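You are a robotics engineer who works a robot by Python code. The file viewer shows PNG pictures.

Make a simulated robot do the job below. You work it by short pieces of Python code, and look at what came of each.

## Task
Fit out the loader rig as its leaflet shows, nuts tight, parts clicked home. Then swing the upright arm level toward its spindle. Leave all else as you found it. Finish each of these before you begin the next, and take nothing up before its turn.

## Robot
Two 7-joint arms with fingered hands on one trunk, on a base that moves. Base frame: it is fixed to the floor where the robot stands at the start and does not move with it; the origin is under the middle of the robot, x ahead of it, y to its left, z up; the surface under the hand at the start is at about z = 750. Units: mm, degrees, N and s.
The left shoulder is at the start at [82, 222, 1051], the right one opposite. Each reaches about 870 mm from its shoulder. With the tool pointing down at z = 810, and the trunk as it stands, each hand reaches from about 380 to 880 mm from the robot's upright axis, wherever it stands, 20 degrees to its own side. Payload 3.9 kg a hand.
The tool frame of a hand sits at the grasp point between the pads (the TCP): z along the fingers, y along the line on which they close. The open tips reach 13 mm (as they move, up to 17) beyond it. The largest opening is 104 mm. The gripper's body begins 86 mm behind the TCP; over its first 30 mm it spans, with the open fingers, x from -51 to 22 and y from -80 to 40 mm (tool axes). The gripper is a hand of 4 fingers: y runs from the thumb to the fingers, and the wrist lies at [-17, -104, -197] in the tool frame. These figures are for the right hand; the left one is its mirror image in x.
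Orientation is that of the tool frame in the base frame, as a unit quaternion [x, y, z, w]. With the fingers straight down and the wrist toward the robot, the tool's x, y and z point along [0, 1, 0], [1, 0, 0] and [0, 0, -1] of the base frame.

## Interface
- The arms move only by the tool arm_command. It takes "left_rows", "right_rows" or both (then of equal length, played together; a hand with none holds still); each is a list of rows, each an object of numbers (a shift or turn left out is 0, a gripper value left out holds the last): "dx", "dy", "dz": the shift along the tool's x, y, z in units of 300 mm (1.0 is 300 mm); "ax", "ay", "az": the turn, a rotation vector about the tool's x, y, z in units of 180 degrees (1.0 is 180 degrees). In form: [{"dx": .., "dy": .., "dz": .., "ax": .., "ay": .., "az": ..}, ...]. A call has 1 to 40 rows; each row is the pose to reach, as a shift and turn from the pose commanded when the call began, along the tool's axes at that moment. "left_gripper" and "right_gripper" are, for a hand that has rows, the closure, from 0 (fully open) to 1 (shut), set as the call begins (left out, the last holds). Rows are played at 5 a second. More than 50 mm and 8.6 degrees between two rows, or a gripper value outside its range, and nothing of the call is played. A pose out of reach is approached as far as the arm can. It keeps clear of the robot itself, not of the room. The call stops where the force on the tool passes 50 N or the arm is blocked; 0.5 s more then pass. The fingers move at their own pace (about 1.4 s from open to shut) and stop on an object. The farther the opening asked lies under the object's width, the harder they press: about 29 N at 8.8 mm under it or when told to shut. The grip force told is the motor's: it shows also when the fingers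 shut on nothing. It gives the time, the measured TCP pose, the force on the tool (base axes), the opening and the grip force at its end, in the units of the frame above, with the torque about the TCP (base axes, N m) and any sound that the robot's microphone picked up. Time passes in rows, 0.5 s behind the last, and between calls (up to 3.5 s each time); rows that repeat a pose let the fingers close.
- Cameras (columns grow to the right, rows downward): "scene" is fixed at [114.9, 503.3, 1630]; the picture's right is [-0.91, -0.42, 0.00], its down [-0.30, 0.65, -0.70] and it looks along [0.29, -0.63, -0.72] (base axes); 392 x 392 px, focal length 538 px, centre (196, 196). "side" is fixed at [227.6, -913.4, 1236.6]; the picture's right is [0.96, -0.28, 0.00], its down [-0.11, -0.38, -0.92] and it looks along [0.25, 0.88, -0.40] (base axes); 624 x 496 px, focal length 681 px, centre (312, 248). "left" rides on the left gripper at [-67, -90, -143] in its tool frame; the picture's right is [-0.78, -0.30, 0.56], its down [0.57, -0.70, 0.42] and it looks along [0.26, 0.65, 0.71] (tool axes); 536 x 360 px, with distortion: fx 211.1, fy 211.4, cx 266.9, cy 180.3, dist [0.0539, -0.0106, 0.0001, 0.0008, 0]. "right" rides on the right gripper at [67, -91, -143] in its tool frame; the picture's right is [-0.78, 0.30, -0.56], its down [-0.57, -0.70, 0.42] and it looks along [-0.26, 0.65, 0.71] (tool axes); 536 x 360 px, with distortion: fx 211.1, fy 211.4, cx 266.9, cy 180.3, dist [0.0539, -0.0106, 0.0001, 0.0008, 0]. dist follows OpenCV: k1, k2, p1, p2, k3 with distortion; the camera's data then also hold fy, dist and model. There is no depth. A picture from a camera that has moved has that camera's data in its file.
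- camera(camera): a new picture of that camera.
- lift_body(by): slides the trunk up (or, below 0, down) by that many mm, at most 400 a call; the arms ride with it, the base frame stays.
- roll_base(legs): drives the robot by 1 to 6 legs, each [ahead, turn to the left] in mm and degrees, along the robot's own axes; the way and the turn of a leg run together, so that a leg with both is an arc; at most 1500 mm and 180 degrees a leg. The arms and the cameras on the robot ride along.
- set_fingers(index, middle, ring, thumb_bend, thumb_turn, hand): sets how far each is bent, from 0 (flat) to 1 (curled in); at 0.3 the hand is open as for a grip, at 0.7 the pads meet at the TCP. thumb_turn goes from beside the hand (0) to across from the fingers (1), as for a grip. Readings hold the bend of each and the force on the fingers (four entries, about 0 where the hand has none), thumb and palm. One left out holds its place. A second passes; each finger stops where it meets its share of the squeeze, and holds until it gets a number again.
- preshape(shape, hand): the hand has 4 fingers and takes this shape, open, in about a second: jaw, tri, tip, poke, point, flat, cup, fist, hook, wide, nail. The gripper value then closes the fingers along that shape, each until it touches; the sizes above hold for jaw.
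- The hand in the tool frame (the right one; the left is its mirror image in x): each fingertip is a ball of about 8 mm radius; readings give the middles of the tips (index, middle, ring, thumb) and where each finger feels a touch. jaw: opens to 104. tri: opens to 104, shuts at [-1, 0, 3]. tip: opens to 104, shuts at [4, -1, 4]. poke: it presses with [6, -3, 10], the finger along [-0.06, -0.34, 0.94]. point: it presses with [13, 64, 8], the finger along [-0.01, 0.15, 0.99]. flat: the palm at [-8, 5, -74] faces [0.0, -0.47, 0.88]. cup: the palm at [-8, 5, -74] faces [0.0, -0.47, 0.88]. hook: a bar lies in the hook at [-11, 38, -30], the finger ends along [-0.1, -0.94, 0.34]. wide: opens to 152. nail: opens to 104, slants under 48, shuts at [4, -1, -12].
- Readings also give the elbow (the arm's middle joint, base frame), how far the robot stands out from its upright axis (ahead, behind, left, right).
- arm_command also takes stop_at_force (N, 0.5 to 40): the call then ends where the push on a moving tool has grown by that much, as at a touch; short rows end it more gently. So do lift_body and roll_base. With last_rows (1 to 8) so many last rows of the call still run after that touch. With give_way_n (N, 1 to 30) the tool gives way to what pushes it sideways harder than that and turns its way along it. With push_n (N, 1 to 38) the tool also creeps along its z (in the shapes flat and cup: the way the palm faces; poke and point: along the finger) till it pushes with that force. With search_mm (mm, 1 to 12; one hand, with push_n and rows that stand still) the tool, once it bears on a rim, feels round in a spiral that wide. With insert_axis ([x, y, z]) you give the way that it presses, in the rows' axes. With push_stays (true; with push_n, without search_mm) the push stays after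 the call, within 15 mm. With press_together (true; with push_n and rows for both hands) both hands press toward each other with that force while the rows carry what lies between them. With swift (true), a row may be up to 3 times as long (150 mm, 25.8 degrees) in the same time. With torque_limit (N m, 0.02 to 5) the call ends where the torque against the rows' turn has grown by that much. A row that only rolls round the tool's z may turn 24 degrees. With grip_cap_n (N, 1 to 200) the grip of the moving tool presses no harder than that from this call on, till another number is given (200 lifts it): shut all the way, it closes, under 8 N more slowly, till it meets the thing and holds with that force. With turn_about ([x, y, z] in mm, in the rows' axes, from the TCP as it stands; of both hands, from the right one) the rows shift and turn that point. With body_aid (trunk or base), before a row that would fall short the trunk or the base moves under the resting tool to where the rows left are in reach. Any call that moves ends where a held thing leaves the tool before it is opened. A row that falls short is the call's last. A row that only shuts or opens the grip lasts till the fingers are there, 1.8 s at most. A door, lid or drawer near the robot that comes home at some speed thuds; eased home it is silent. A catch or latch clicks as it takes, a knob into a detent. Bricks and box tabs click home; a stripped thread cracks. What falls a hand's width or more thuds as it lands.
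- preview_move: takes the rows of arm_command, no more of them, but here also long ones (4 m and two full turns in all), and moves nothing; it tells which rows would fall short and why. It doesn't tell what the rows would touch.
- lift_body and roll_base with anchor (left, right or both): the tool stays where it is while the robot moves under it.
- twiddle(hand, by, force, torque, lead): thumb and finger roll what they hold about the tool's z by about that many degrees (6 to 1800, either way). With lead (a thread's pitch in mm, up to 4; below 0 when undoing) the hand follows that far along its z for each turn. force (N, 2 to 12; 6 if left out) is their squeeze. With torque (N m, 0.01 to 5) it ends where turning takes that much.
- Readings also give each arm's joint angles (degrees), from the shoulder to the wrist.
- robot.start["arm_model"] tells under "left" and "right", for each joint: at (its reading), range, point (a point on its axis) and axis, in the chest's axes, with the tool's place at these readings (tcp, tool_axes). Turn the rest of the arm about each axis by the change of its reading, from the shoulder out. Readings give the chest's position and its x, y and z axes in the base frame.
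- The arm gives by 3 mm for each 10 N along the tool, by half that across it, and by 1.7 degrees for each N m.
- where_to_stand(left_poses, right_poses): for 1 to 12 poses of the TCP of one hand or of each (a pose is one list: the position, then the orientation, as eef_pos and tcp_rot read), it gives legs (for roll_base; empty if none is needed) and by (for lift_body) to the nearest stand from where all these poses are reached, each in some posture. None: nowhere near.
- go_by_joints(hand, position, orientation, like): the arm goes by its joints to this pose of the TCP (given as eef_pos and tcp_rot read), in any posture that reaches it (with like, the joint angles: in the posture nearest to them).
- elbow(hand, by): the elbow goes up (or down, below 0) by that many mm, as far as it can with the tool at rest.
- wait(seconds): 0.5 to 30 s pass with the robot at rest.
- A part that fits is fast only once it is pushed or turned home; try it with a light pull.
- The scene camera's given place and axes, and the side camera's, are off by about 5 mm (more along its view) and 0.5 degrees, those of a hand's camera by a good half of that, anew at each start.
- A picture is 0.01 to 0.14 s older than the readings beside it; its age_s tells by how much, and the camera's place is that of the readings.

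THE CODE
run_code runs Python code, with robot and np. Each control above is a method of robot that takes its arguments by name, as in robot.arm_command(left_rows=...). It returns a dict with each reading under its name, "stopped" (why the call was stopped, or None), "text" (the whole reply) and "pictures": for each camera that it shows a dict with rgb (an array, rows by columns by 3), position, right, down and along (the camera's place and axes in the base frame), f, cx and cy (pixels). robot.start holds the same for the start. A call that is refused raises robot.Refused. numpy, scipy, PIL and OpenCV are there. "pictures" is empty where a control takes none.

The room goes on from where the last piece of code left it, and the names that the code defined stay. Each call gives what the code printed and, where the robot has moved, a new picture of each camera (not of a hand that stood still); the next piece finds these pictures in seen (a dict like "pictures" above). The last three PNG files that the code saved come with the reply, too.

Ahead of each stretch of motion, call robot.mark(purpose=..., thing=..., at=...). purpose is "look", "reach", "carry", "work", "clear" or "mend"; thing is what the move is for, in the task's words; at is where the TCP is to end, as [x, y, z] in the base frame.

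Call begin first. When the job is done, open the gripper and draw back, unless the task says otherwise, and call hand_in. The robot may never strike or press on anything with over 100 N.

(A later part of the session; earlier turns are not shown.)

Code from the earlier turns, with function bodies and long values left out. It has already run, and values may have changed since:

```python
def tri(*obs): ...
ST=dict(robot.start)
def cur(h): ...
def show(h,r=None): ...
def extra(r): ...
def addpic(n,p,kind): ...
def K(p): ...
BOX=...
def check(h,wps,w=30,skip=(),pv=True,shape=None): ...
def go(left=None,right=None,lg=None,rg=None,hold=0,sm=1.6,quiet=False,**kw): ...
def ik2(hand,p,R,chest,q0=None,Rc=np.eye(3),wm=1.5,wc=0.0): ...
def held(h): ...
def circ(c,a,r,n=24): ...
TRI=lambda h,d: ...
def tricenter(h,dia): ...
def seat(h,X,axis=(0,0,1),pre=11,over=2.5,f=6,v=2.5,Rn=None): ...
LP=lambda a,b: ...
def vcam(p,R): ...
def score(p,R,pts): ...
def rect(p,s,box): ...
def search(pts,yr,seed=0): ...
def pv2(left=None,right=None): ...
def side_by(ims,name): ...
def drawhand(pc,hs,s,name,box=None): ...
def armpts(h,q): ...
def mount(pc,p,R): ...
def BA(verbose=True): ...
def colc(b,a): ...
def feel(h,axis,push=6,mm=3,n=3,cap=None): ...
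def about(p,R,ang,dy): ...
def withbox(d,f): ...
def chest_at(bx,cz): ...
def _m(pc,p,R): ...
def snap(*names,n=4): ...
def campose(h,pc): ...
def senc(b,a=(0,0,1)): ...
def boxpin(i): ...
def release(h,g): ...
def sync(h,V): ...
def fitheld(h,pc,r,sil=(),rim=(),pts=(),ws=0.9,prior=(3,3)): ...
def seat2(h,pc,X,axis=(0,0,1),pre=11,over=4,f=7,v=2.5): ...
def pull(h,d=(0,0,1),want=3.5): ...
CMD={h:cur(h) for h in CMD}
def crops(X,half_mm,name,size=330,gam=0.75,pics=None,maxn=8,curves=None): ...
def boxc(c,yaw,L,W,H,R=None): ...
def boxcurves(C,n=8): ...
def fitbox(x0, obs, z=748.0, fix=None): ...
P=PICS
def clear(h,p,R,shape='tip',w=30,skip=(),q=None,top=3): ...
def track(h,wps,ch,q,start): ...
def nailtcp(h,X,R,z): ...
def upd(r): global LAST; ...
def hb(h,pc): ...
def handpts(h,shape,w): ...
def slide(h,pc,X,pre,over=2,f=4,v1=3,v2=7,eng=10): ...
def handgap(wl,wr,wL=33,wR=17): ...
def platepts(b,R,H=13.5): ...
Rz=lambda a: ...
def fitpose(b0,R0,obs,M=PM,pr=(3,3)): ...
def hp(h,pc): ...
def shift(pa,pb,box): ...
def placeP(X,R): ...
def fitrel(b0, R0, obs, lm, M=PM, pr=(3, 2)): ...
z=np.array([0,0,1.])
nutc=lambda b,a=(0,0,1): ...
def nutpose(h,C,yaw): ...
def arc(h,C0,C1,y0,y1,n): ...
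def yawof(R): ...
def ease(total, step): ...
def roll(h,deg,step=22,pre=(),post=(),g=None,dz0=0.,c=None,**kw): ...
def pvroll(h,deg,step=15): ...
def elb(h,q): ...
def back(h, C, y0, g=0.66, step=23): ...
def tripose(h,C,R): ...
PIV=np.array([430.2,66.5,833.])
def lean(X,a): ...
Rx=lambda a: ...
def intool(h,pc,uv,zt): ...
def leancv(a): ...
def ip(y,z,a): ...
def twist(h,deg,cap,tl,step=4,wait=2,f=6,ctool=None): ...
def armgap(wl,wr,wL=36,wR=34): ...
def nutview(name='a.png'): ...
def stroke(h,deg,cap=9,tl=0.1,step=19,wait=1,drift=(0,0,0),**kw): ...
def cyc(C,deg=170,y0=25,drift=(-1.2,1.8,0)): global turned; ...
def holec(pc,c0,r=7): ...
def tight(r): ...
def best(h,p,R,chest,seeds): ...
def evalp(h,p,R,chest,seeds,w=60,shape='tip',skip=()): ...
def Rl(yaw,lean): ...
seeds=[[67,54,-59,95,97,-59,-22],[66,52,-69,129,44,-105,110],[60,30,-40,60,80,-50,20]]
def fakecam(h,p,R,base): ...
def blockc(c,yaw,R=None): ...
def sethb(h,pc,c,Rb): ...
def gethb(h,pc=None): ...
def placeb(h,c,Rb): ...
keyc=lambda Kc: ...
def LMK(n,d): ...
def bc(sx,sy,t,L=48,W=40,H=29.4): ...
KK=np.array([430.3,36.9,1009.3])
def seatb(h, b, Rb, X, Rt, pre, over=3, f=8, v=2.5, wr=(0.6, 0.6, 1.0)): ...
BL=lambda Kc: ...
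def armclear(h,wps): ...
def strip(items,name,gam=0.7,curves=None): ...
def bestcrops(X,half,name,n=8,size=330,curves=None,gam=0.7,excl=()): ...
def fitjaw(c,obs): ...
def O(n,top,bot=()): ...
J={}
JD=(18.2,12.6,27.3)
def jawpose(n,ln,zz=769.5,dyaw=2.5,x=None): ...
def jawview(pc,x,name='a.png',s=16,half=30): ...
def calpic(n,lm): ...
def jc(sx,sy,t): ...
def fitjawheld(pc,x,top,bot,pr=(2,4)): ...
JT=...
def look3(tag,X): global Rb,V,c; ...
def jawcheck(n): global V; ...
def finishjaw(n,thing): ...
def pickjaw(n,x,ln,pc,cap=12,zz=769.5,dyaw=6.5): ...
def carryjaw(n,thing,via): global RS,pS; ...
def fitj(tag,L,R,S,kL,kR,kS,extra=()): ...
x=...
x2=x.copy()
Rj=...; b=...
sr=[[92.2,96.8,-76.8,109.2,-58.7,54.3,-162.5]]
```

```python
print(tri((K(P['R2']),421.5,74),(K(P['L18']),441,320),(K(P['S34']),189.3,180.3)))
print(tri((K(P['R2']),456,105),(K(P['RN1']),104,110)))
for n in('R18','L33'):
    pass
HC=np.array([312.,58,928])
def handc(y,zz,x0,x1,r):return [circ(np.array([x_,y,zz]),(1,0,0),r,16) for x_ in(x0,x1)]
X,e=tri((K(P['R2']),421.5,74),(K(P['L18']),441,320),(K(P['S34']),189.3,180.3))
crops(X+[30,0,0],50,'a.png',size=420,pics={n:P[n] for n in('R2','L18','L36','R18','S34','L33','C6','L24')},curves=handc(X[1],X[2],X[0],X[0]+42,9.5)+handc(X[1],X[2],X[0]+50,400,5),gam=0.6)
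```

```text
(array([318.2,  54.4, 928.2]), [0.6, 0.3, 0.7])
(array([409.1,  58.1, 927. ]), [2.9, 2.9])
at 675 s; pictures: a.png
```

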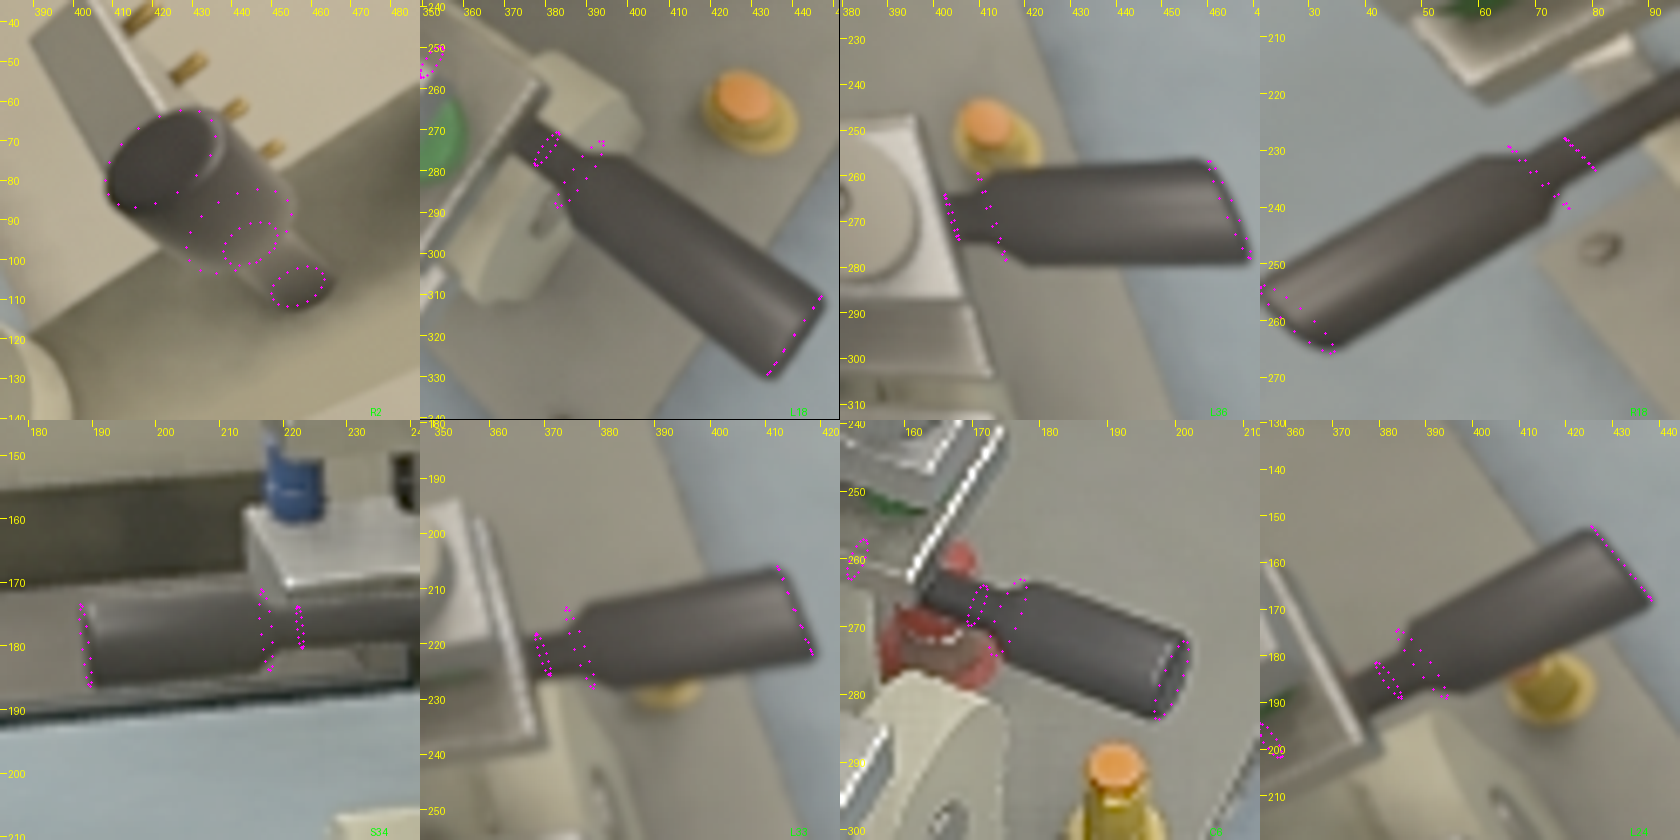

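```python
HC=np.array([336.,54.4,928.2]);PV=np.array([0,66.5,833.])
def swing(X,th):return PV*[0,1,1]+Rx(th).apply(np.array(X,float)-PV*[0,1,1])
print(swing(HC,90))
MOV=['arm','top','studN','studF','side','s1','s2','s3','s4','gF','gN','bar','wing','LOADon','LOADk','UNon','UNk','Jb1','Jb2','Jw2']
STA=[n for n in BOX if n not in MOV and n not in('handle','shaft')]
def bd(X,r,names):
    return min((round(float((np.linalg.norm(np.maximum(0,np.maximum(np.array(BOX[n][0])-X,X-np.array(BOX[n][1]))),axis=1)-r).min())),n) for n in names)
def swingeval(h,R0,chest,shape='tri',c=(0,0,0),k=1.0,full=False,q0=None):
    old=ST['chest position'];ST['chest position']=list(chest);Pp,rr=handpts(h,shape,22);res=[]
    sds=[q0] if q0 is not None else ([[60,60,-50,110,100,-60,-10],[66,52,-69,129,44,-105,110],[30,60,-30,120,20,20,-40]] if h=='left' else [[60,40,-50,102,-121,71,-151],[60,50,-60,110,-100,80,-20],[30,60,-30,120,-20,-20,40]])
    for s in sds:
        q=np.array(s,float);mm=99;cs=(999,'');cm=(999,'');qs=[];tr=999
        for i,th in enumerate((0,22,45,68,90)):
            R=Rx(th*k)*R0;p=swing(HC,th)-R.apply(c);q,e,m=ik2(h,p,R,chest,q,wc=0.005 if i==0 and q0 is None else 0.03);mm=min(mm,m if e<1 else -e);qs.append(q.round().astype(int).tolist())
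            if mm<0:break
            A,ra=armpts(h,q);X=np.vstack([R.apply(Pp)+p,A]);r_=np.r_[rr,ra];cs=min(cs,bd(X,r_,STA));cm=min(cm,bd(swing(X,-th),r_,MOV))
            tr=min(tr,(np.hypot(X[:-5,0]-chest[0],X[:-5,1])-r_[:-5]).min())
        res.append((round(mm),cs,cm,round(tr),qs if full else qs[0]))
    ST['chest position']=old
    return max(res,key=lambda x:x[0])
import time;t0=time.time();out=[]
for h in('left','right'):
    for sg in(-90,90):
        for lam in(20,45,70):
            for al in(-45,-20,10):
                R0=Rx(al)*Rl(sg,lam if sg<0 else -lam)
                for bx in(-130,):
                    o=swingeval(h,R0,(bx,0,1105));out.append((o[0],h,sg,lam,al,bx,o[1:]))
for o in sorted(out,key=lambda o:-o[0])[:22]:print(o)
print(time.time()-t0)
```

```text
[336.  -28.7 820.9]
(24, 'right', -90, 20, 10, -130, ((4, 'plate'), (26, 'top'), 329, [121, 24, -104, 90, -77, 89, -1]))
(22, 'right', 90, 20, 10, -130, ((-42, 'table'), (-6, 'top'), 229, [66, 58, -62, 113, -92, 41, 150]))
(19, 'left', 90, 70, 10, -130, ((-32, 'table'), (27, 'side'), 116, [-2, -4, -53, 108, -86, -95, 141]))
(16, 'right', 90, 45, 10, -130, ((-42, 'table'), (8, 'top'), 133, [23, 29, -27, 128, -140, 63, 135]))
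(15, 'left', 90, 70, -20, -130, ((-22, 'table'), (25, 'side'), 99, [-6, -8, -53, 117, -71, -94, 153]))
(15, 'right', 90, 20, -45, -130, ((27, 'lamp'), (0, 'top'), 334, [107, 28, -90, 87, -86, 80, 156]))
(13, 'right', 90, 20, -20, -130, ((-39, 'table'), (-3, 'top'), 302, [90, 44, -75, 102, -95, 67, 159]))
(12, 'right', -90, 45, -20, -130, ((17, 'lamp'), (29, 'side'), 233, [133, -4, -116, 81, -82, 103, 9]))
(11, 'left', -90, 20, -45, -130, ((28, 'lamp'), (-6, 'top'), 333, [21, 76, -47, 122, -8, 26, 54]))
(11, 'right', 90, 45, -45, -130, ((27, 'lamp'), (17, 'top'), 289, [97, 32, -79, 105, -115, 84, 156]))
(10, 'right', 90, 70, 10, -130, ((-42, 'table'), (27, 'side'), 110, [26, 42, -66, 134, -28, -47, -2]))
(9, 'left', -90, 45, -45, -130, ((25, 'lamp'), (10, 'top'), 272, [68, 88, -96, 126, -104, -33, 152]))
(9, 'left', 90, 70, -45, -130, ((-4, 'table'), (26, 'side'), 84, [-10, -10, -52, 126, -57, -90, 163]))
(9, 'right', -90, 20, -20, -130, ((19, 'lamp'), (21, 'top'), 252, [129, -1, -118, 69, -68, 106, -14]))
(8, 'left', -90, 70, -45, -130, ((23, 'lamp'), (24, 'top'), 204, [-21, 28, -32, 132, -22, 5, -9]))
(7, 'right', -90, 70, -20, -130, ((13, 'lamp'), (29, 'side'), 217, [132, -12, -119, 85, -94, 108, 31]))
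(6, 'left', -90, 20, -20, -130, ((20, 'lamp'), (-6, 'top'), 311, [25, 68, -26, 138, 87, -44, -34]))
(6, 'left', 90, 45, 10, -130, ((-42, 'table'), (25, 'side'), 97, [1, -17, -46, 127, 95, 107, -85]))
(6, 'right', 90, 45, -20, -130, ((-16, 'table'), (9, 'top'), 289, [62, 37, -50, 120, -135, 83, 150]))
(6, 'right', 90, 70, -20, -130, ((-20, 'table'), (23, 'side'), 169, [32, 29, -65, 135, -8, -77, -39]))
(4, 'right', 90, 70, -45, -130, ((-14, 'table'), (24, 'side'), 213, [73, 35, -87, 133, 19, -91, -24]))
(3, 'left', -90, 20, 10, -130, ((4, 'plate'), (-4, 'top'), 273, [55, 65, -49, 137, 74, -68, -16]))
3.9431650638580322
at 675 s; pictures: none, as the robot has not moved
```

```python
BOX['Jw1']=(tuple(JT['w1']-[6.3,9.1,0]),tuple(JT['w1']+[6.3,9.1,28]));BOX['shaftOn']=((424,91,1039),(436,103,1100));MOV+=['Jw1','shaftOn']
for bx,cz in((-100,1105),(-130,1105),(-160,1105),(-130,1200)):
    for lam in(20,32):
        for al in(-10,0):
            print(bx,cz,lam,al,swingeval('right',Rx(al)*Rl(-90,lam),(bx,0,cz),'jaw'))
BOX.pop('Jw1');BOX.pop('shaftOn');MOV=MOV[:-2]
print(swingeval('right',Rx(-5)*Rl(-90,25),(-130,0,1105),'jaw',full=True))
```

```text
-100 1105 20 -10 (16, (16, 'lamp'), (23, 'top'), 264, [130, 8, -113, 82, -67, 99, -5])
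-100 1105 20 0 (17, (11, 'plate'), (26, 'top'), 292, [127, 16, -108, 89, -71, 94, 0])
-100 1105 32 -10 (12, (18, 'lamp'), (29, 'side'), 253, [132, 6, -112, 86, -73, 98, 7])
-100 1105 32 0 (10, (13, 'plate'), (29, 'side'), 270, [130, 13, -108, 93, -77, 93, 12])
-130 1105 20 -10 (15, (16, 'lamp'), (23, 'top'), 273, [128, 7, -114, 77, -70, 100, -9])
-130 1105 20 0 (21, (11, 'plate'), (26, 'top'), 299, [125, 16, -109, 84, -73, 94, -4])
-130 1105 32 -10 (17, (18, 'lamp'), (29, 'side'), 263, [130, 6, -113, 82, -76, 98, 3])
-130 1105 32 0 (16, (13, 'plate'), (29, 'side'), 287, [127, 14, -109, 88, -79, 93, 8])
-160 1105 20 -10 (15, (16, 'lamp'), (23, 'top'), 280, [125, 7, -114, 71, -73, 100, -13])
-160 1105 20 0 (20, (11, 'plate'), (26, 'top'), 305, [123, 15, -109, 78, -75, 95, -9])
-160 1105 32 -10 (17, (18, 'lamp'), (29, 'side'), 272, [127, 6, -114, 77, -79, 98, -1])
-160 1105 32 0 (22, (13, 'plate'), (29, 'side'), 295, [125, 14, -110, 84, -82, 93, 4])
-130 1200 20 -10 (17, (16, 'lamp'), (23, 'top'), 295, [114, 1, -113, 71, -79, 98, -3])
-130 1200 20 0 (23, (11, 'plate'), (26, 'top'), 321, [112, 10, -109, 79, -83, 92, 1])
-130 1200 32 -10 (15, (18, 'lamp'), (29, 'side'), 293, [113, 0, -112, 76, -89, 100, 9])
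-130 1200 32 0 (19, (13, 'plate'), (29, 'side'), 300, [110, 8, -107, 83, -93, 96, 14])
(19, (15, 'lamp'), (28, 'top'), 281, [[128, 11, -111, 82, -74, 96, -2], [123, 33, -108, 103, -81, 79, 8], [112, 54, -107, 118, -94, 59, 12], [96, 70, -106, 124, -105, 35, 11], [77, 74, -107, 118, -93, 5, -12]])
at 675 s; pictures: none, as the robot has not moved
```

```python
pG,RG=jawpose('w1',-5,dyaw=7.5);p,R=CMD['left'];print(pG,yawof(RG))
wl=[(p+z*34,R,14),((470,140,1105),Rl(-60,0),40),((485,245,1080),Rl(-45,-3),40)]
check('left',wl,w=32,pv=False,skip=('Jw2',));assert pv2(left=wl)
robot.mark(purpose='clear',thing='white jaw',at=[485,245,1080])
r=go(left=wl)
robot.mark(purpose='reach',thing='white jaw',at=[395,245,1080])
r=upd(robot.roll_base(legs=[[-90,0]],anchor='right'));extra(r);show('left');show('right');print(ST['chest position'],ST['right_joint angles'])
for h in('left','right'):CMD[h]=cur(h)
wl=[((388,240,930),RG,35),(pG+[0,12,70],RG,35),(pG+z*30,RG,15)]
check('left',wl+[(pG,RG,6)],w=32,pv=False,skip=('w1','table'));print(min(armclear('left',wl+[(pG,RG,6)])));print(pv2(left=wl+[(pG,RG,6)]))
```

```text
[387.56509429 202.02863535 772.77740972] 2.2509042064107034
left 10 rows; q end [ 67.  96. -41. 116. 117. -68.  -3.] err 0.0 min margin 21 [(14.9, 'UNk', 0, [0, -24, 2]), (18.4, 'UNon', 0, [0, -24, 2]), (18.5, 'Jb1', 0, [0, -27, -10]), (23.0, 'Jb2', 1, [0, -24, 2])]
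every row is in reach
left p [ 485.8  246.4 1080. ] z [-0.039 -0.036 -0.999] y [ 0.706 -0.708 -0.002] F [0.2, 0.5, 0.3] M [-0.05, -0.02, -0.01] w 31.7 gf 0.0 stopped None
   err [0.8 1.4 0. ] [ 0.07  0.13 -0.08] q [68.8, 96.5, -43.4, 115.8, 117.4, -67.3, -3.3]
  > left joints allow a turn about the tool's z of: [90.0, -190.0]
left p [ 395.5  245.8 1080.1] z [-0.039 -0.036 -0.999] y [ 0.706 -0.708 -0.002] F [0.1, 0.7, 0.1] M [-0.01, -0.01, 0.02] w 31.7 gf 0.1 stopped None
right p [ 465.6 -148.3 1094. ] z [-0.125  0.351 -0.928] y [0.94  0.34  0.002] F [-0.6, 0.4, 0.1] M [0.01, -0.04, -0.01] w 30.9 gf 0.1 stopped None
[-130.2, -0.2, 1098.5] [91.4, 81.3, -76.4, 88.1, -59.1, 57.6, -168.7]
left 19 rows; q end [ 24.  72. -52. 128.  24. -59.  77.] err 0.0 min margin 6 [(32.5, 'side', 13, [0, -8, -112]), (41.2, 'plate', 18, [-7, 24, 4]), (41.6, 's1', 12, [0, -8, -112]), (45.5, 's2', 10, [-13, 22, -85])]
(85, 'side')
every row is in reach
True
at 681 s; pictures: scene, left, side
```

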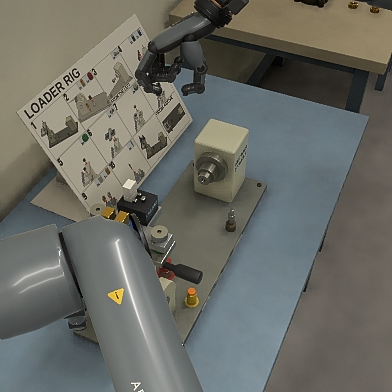

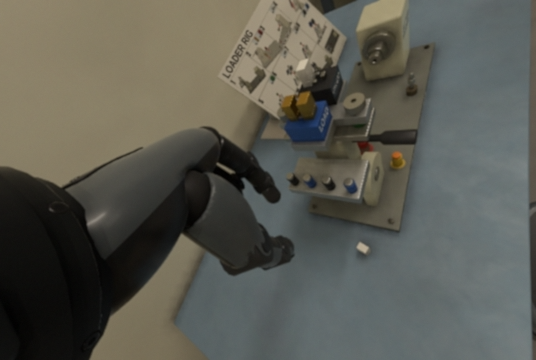

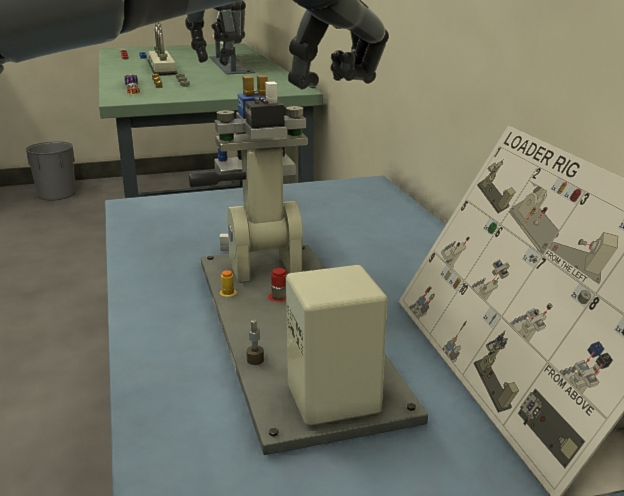

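```python
robot.mark(purpose='reach',thing='white jaw',at=[float(v) for v in pG])
r=go(left=wl)
V=snap('side','left','right',n=6);addpic('L37',V['left'],'left');addpic('S37',V['side'],'side');addpic('R37',V['right'],'right')
jawview(V['left'],J['w1'])
strip([(P['R37'],(25,90,150,205),8),(P['S37'],(234,66,286,116),15)],'b.png',0.6,[boxc(JT[n],-90,*JD) for n in('b1','b2','w2')]+[JT['w1']+z*7.8])
```

```text
left p [387.3 202.1 802.3] z [ 0.026 -0.091 -0.995] y [0.999 0.042 0.022] F [0.3, 1.4, -0.2] M [-0.01, -0.01, 0.0] w 31.7 gf 0.1 stopped None
   err [-0.3  0.1 -0.5] [0.12 0.04 0.16] q [39.7, 81.6, -66.1, 131.9, 28.2, -55.6, 84.8]
  > left joints allow a turn about the tool's z of: [40.0, -100.0]
[[305.2, 243.7], [303.6, 226.2], [292.5, 228.2], [293.5, 245.4], [294.1, 235.3], [293.0, 216.6], [281.2, 219.0], [281.6, 237.4]]
at 684 s; pictures: scene, left, side, a.png, b.png
```

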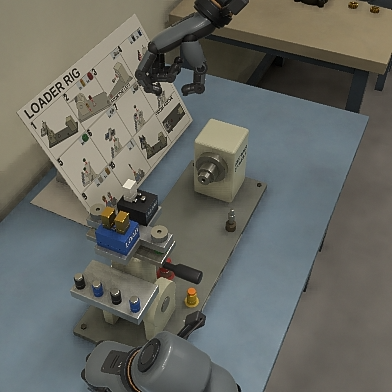

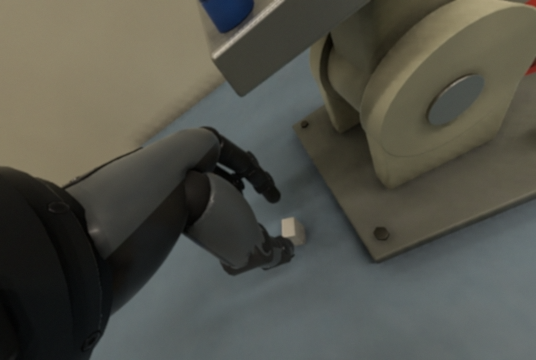

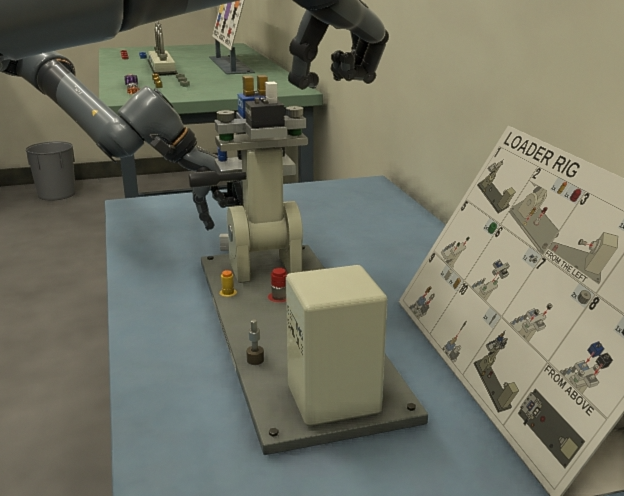

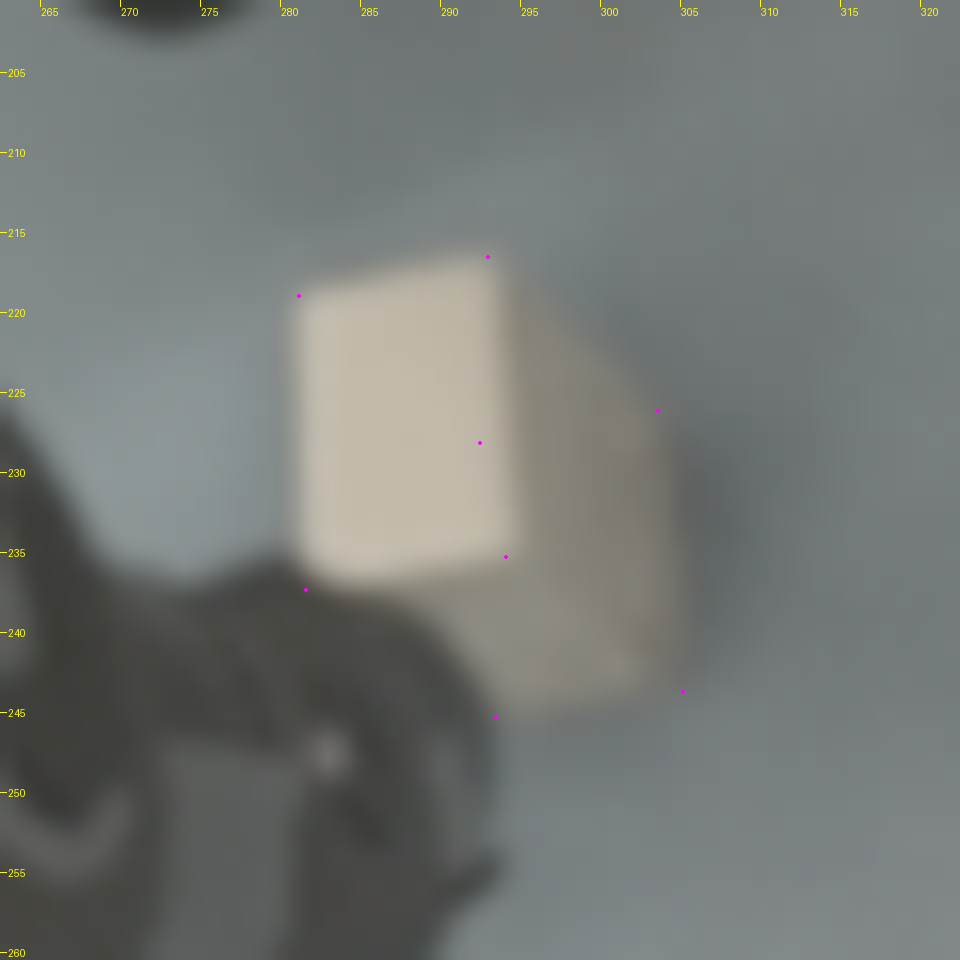

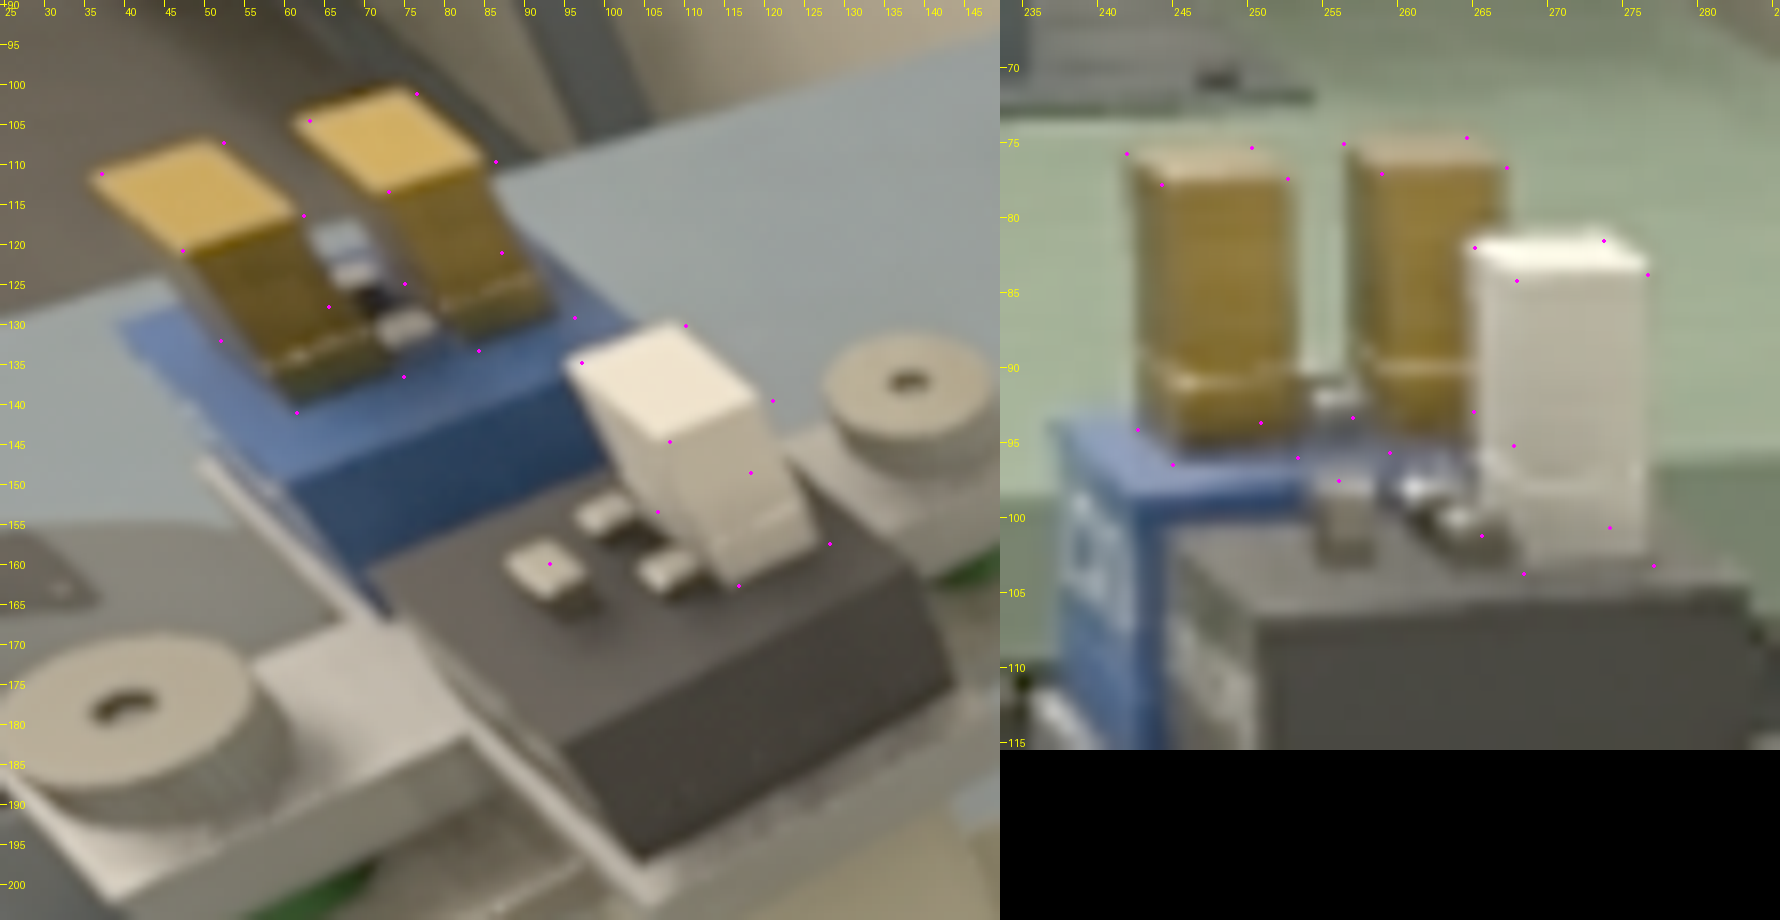

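```python
x=fitbox([*J['w1'][:3],*JD],O('L37',[(293.5,216.1),(281,218.7),(294.9,235.1),(281.3,237.5)],[(304,226),(305.8,243.9),(294,245.5)]),fix=JD)
robot.mark(purpose='reach',thing='white jaw',at=[388,202,773])
pickjaw('w1',x,-5,P['L37'],dyaw=8.5)
V=snap('left',n=6);addpic('L38',V['left'],'left');jawview(V['left'],x)
```

```text
[386.7 197.3 -17.6  18.2  12.6  27.3] res [-0.2  0.3  0.4  0.3 -0.3  0.1  0.7 -0.2 -0.1  0.1 -0.2 -0.3 -0.1 -0.2  0.1  0.2  0.1]
d [  0.   -1.4 -29.9]
left p [388.8 201.3 772.1] z [ 0.03  -0.099 -0.995] y [0.998 0.058 0.024] F [0.0, 0.8, 0.1] M [0.04, 0.04, -0.02] w 31.7 gf 0.0 stopped None
   err [ 1.3  0.6 -0.6] [-0.29 -0.02 -0.31] q [38.4, 79.0, -69.1, 129.1, 22.8, -54.2, 88.1]
  > left joints allow a turn about the tool's z of: [40.0, -100.0]
left p [388.9 201.3 772. ] z [ 0.03  -0.099 -0.995] y [0.998 0.058 0.024] F [-0.3, -0.1, 0.2] M [-0.03, -0.01, -0.04] w 12.7 gf 12.0 stopped None
   tips [[-7.9, 11.9, 3.4], [10.9, -4.0, -52.8], [29.4, -7.4, -60.7], [2.2, -16.9, 1.7]] ff [10.5, 0.0, 0.0, 0.0, 10.4, 0.1]
  > left joints allow a turn about the tool's z of: [40.0, -100.0]
[[-5.7, 7.5, 3.4], None, None, [-1.7, -10.6, 3.5]]
[[290.6, 236.0], [289.8, 217.1], [277.9, 219.4], [278.0, 237.9], [276.8, 225.5], [276.8, 205.2], [264.0, 208.1], [263.2, 227.9]]
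at 687 s; pictures: scene, left, side, a.png
```

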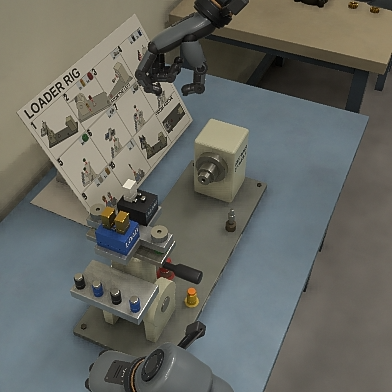

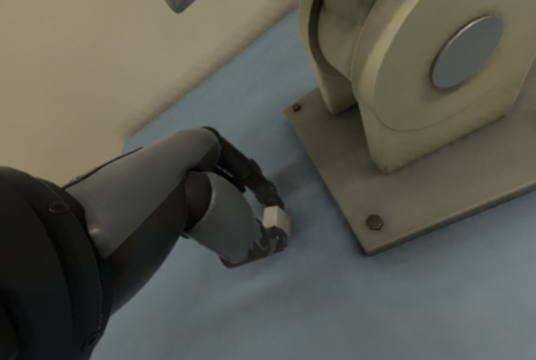

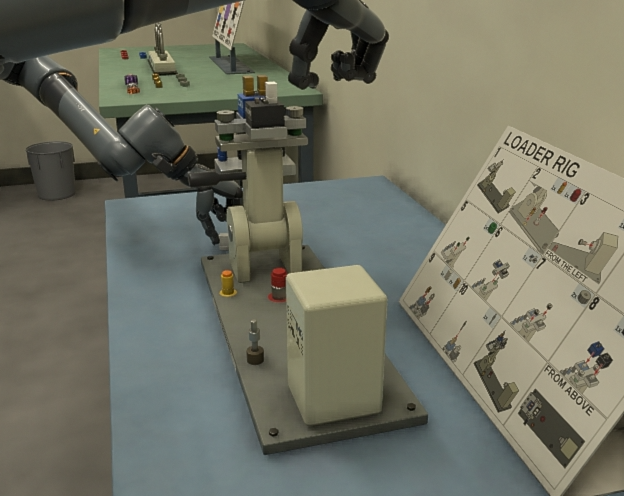

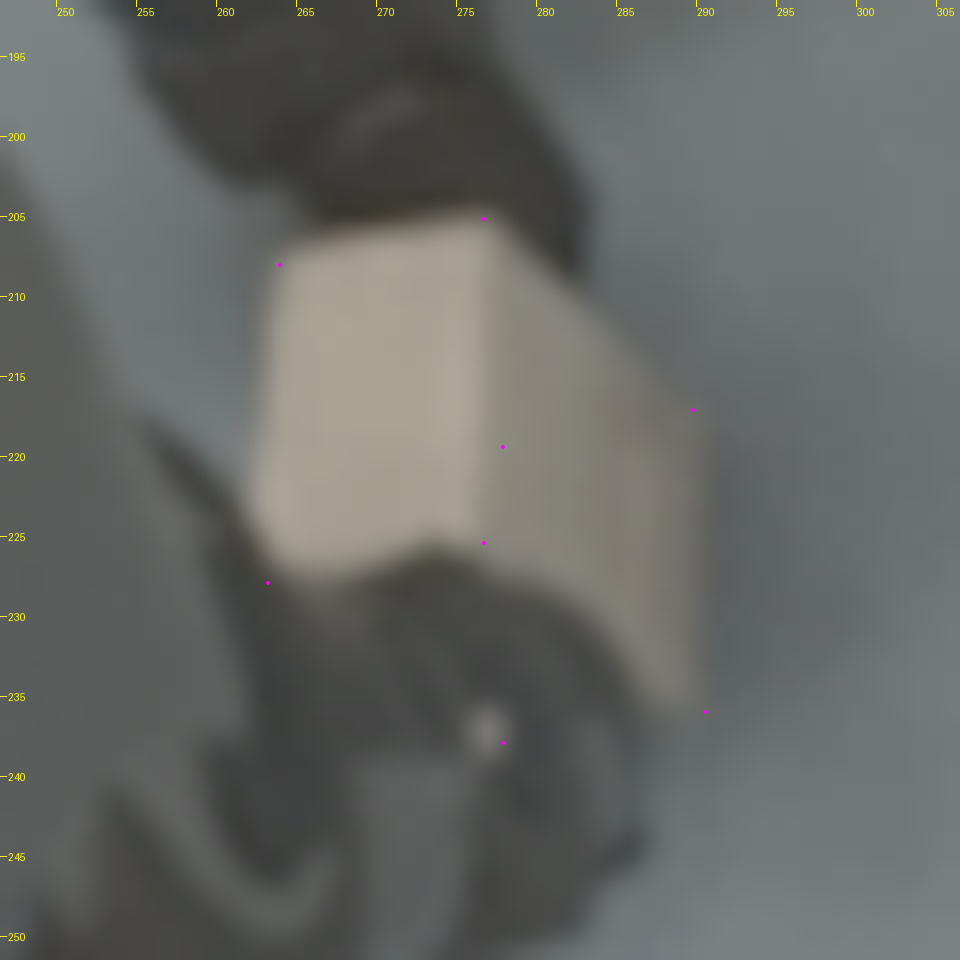

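```python
b,Rb=fitjawheld(P['L38'],x,[(277.5,204.5),(263.7,207.2),(276.3,225.8)],[(290.5,217),(290.2,236)])
carryjaw('w1','white jaw',[((390,235,900),0.1),((392,220,1085),0.55),((405,120,1125),0.95)])
look3('39',JT['w1'])
```

```text
moved [ 0.2 -0.3  0.3 -0.2 -0.1 -2.9] res [-0.3  0.5  0.8  0.1 -0.  -0.3 -0.1 -0.1 -0.  -0. ]
[ 422.6   37.5 1080.4] -66.19628545031698 [-0.07998066 -0.06154996 -0.99489431]
left 23 rows; q end [ 79.  60. -48. 105. 106. -72.  -1.] err 0.0 min margin 7 [(7.1, 'Jw2', 22, [12, 8, -22]), (9.6, 'UNk', 22, [0, -23, 2]), (11.9, 'UNon', 22, [0, -23, 2]), (19.6, 'Jb2', 19, [0, -23, 2])]
132.0 (84, 'side')
every row is in reach
part clearance [(49.3, 'Jb2'), (33.6, 'Jb2'), (30.3, 'Jb2'), (26.2, 'Jb2'), (20.9, 'Jw2'), (12.1, 'Jw2'), (9.4, 'Jw2'), (9.4, 'Jw2'), (9.4, 'Jw2')] (9.4, 'Jw2')
left p [ 421.5   36.6 1080.2] z [-0.079 -0.063 -0.995] y [ 0.399 -0.917  0.027] F [-0.3, -0.7, 0.3] M [0.0, 0.02, -0.02] w 12.8 gf 12.1 stopped None
   err [-1.1 -0.9 -0.2] [-0.12 -0.09 -0.28] q [82.1, 61.1, -50.4, 104.0, 108.9, -71.1, -1.4]
  > left joints allow a turn about the tool's z of: [80.0, -180.0]
[[-6.3, 7.2, 4.6], None, None, [-2.4, -9.8, 2.8]] [[-7.9, 11.9, 3.4], [11.3, -3.2, -56.9], [30.4, -5.5, -63.6], [1.4, -16.9, 2.5]]
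[ 420.3   36.6 1056.3] [  0.1  -0.1 -90. ]
left [[290.2, 236.0], [290.4, 216.9], [278.4, 218.6], [277.7, 237.2], [276.3, 225.5], [277.2, 205.0], [264.5, 207.2], [262.8, 227.2]] [[264.6, 302.3], [288.4, 303.6], [269.1, 232.5], [289.1, 230.2]]
right [[78.3, 151.1], [89.3, 161.5], [103.2, 155.6], [92.4, 145.7], [64.3, 129.7], [76.2, 140.8], [92.1, 135.2], [80.4, 124.6]] [[82.7, 121.4], [59.7, 128.5], [115.2, 150.3], [93.0, 159.6]]
side [[251.0, 90.1], [253.6, 92.4], [262.4, 91.9], [259.7, 89.6], [250.3, 70.5], [252.9, 72.5], [261.8, 72.1], [259.1, 70.1]] [[262.2, 88.7], [247.8, 89.5], [271.2, 96.4], [256.1, 97.2]]
at 692 s; pictures: scene, left, side, a.png, b.png, c.png
```

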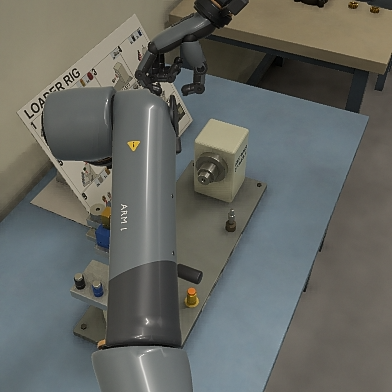

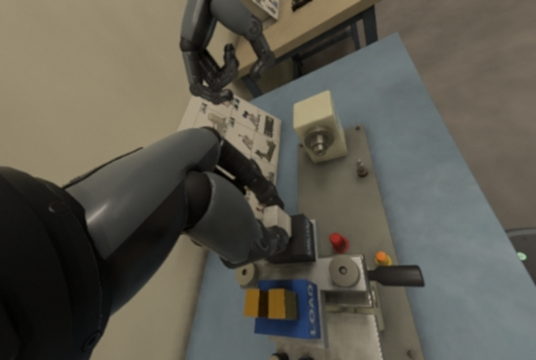

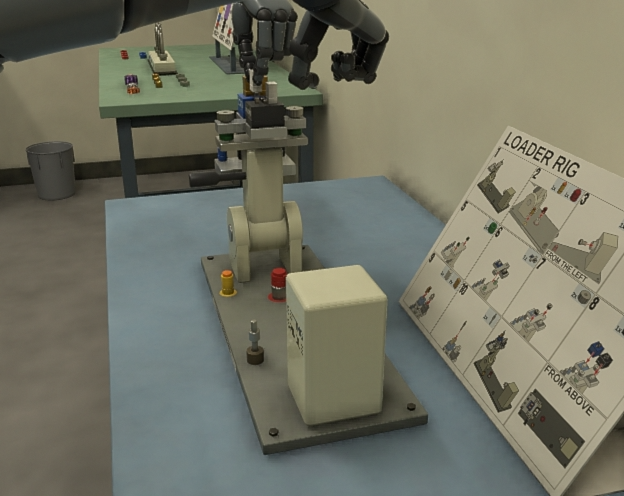

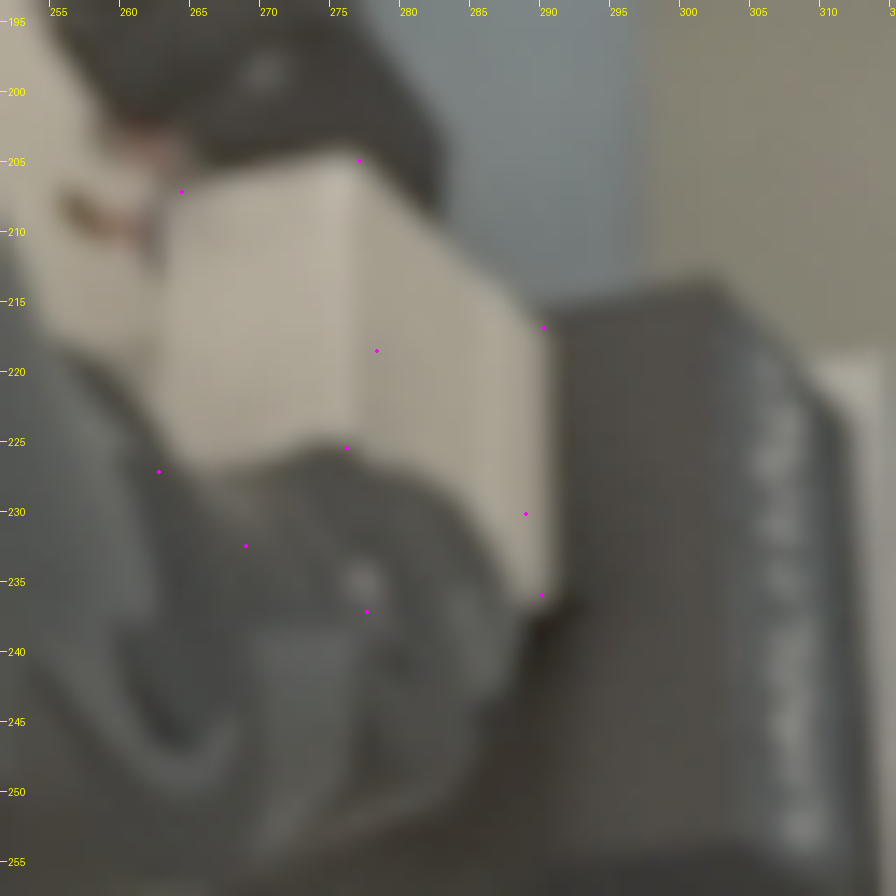

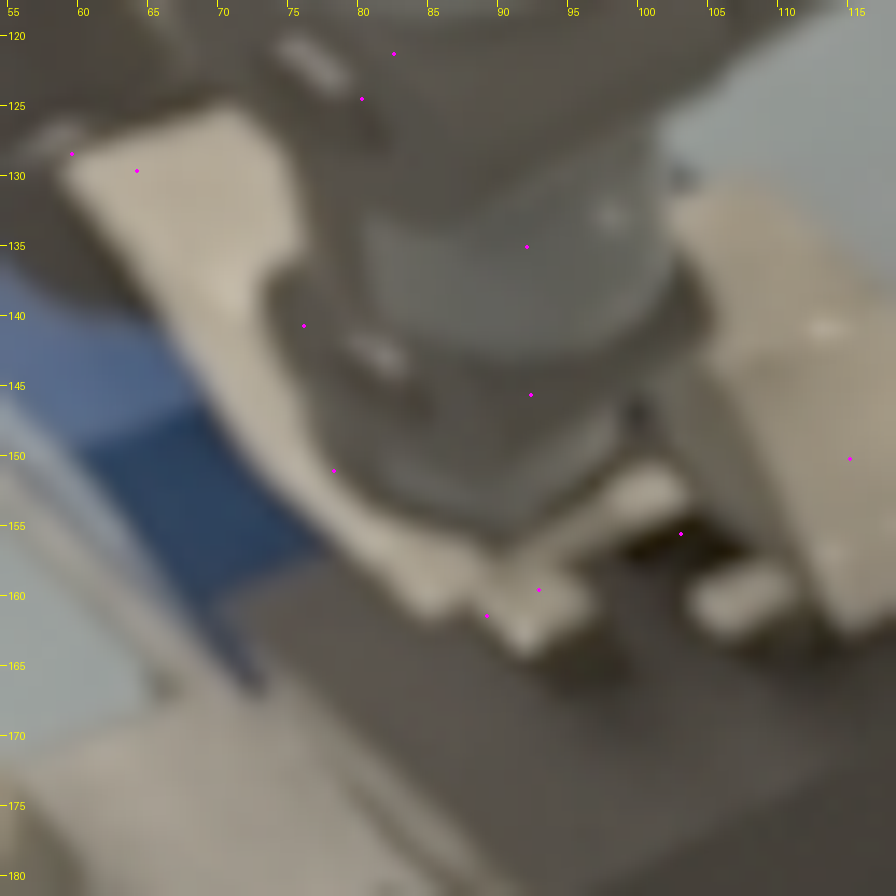

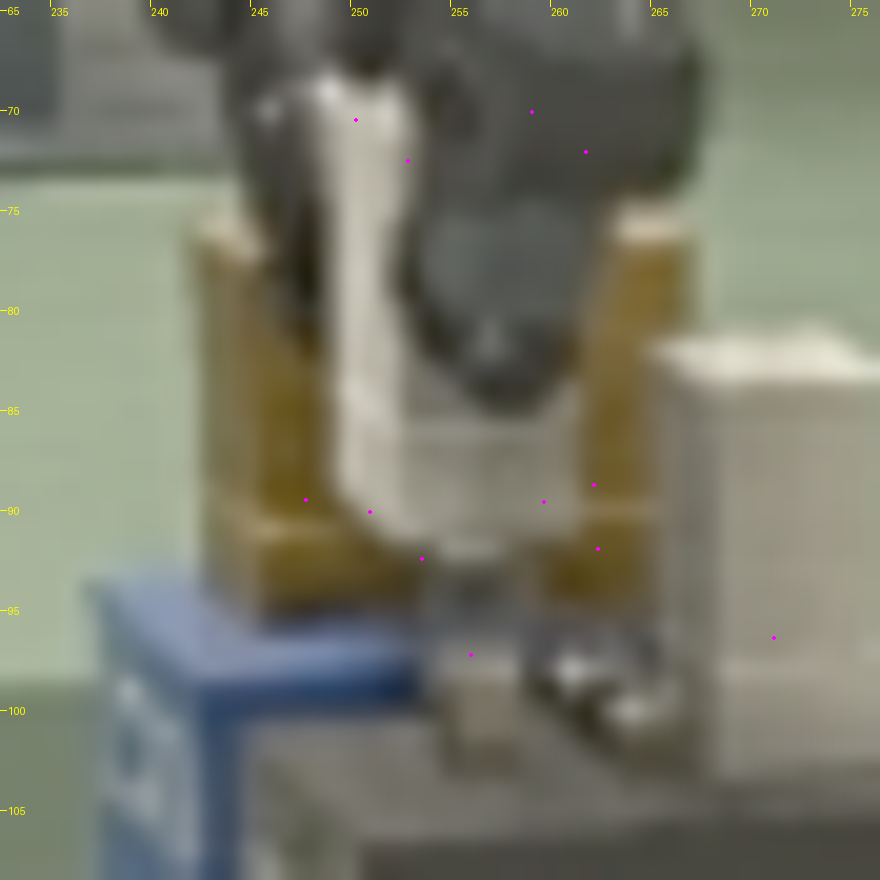

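```python
b,Rj,kk=fitj('39',{5:(277.2,204),6:(263.8,207),4:(276.5,225.3),1:(290.8,216.3),0:(291,236.3)},{4:(58.7,129.3),0:(73.7,151.3),1:(85.3,162),2:(99.3,155.7)},{4:(248.6,69),0:(249.3,89.2),1:(252.3,91.6),2:(261.5,91.2)},
 {},{'w1':(92.1,160.3)},{'w1':(256.3,97.7)},[('L39',KK+[-23.8,-19.8,29.8],(302.5,212.7)),('L39',KK+[-23.8,19.8,29.8],(304.5,253.8))])
print((b-JT['w1']).round(2))
assert np.hypot(*(b-JT['w1'])[:2])<3 and np.degrees((Rj*Rz(90)).magnitude())<4
robot.mark(purpose='work',thing='white jaw',at=[423,37,1063])
r=seatb('left',b,Rj,JT['w1'],Rz(-90),11,over=5,f=7,v=2.2)
jawcheck('w1')
```

```text
b [ 418.08   36.9  1057.74] rpy [ -0.11  -0.12 -88.69] sd [0.26 0.35 0.31 0.66 0.53 0.71]
res [[-0.1, 0.4], [0.4, 0.0], [0.1, -0.2], [-0.3, 0.2], [-0.2, -0.5], [0.3, 0.2], [-0.1, 0.1], [-0.2, -0.3], [-0.1, -0.1], [0.1, 0.5], [0.1, -0.1], [-0.0, -0.1], [-0.5, -0.2], [0.1, -0.0], [-0.1, -0.1], [0.7, 0.2], [-0.2, -0.2]]
[-1.12  0.   18.54]
shift [  1.1  -0.  -18.5] turn [ 0.1 -0.1 -1.3]
  > left joints allow a turn about the tool's z of: [80.0, -190.0]
  > heard: snap
  > stopped in row 11 (left hand): the force on the tool changed by as much as was asked; the commanded pose now lies on the row's line, as far along as the tool got
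left p [ 424.7   35.6 1062.7] z [-0.082 -0.059 -0.995] y [ 0.384 -0.923  0.023] F [0.7, -0.3, 1.0] M [0.0, 0.0, -0.05] w 12.1 gf 12.0 stopped stopped in row 11 (left hand): the force on the tool changed by as much as was asked; the commanded pose now lies on the row's line, as far along as the tool got
down to [ 1.4 -1.4  0.9] [[-5.5, 7.0, 4.5], None, None, [-2.3, -11.1, 3.2]] snap
at 694 s; pictures: scene, left, side, a.png
```

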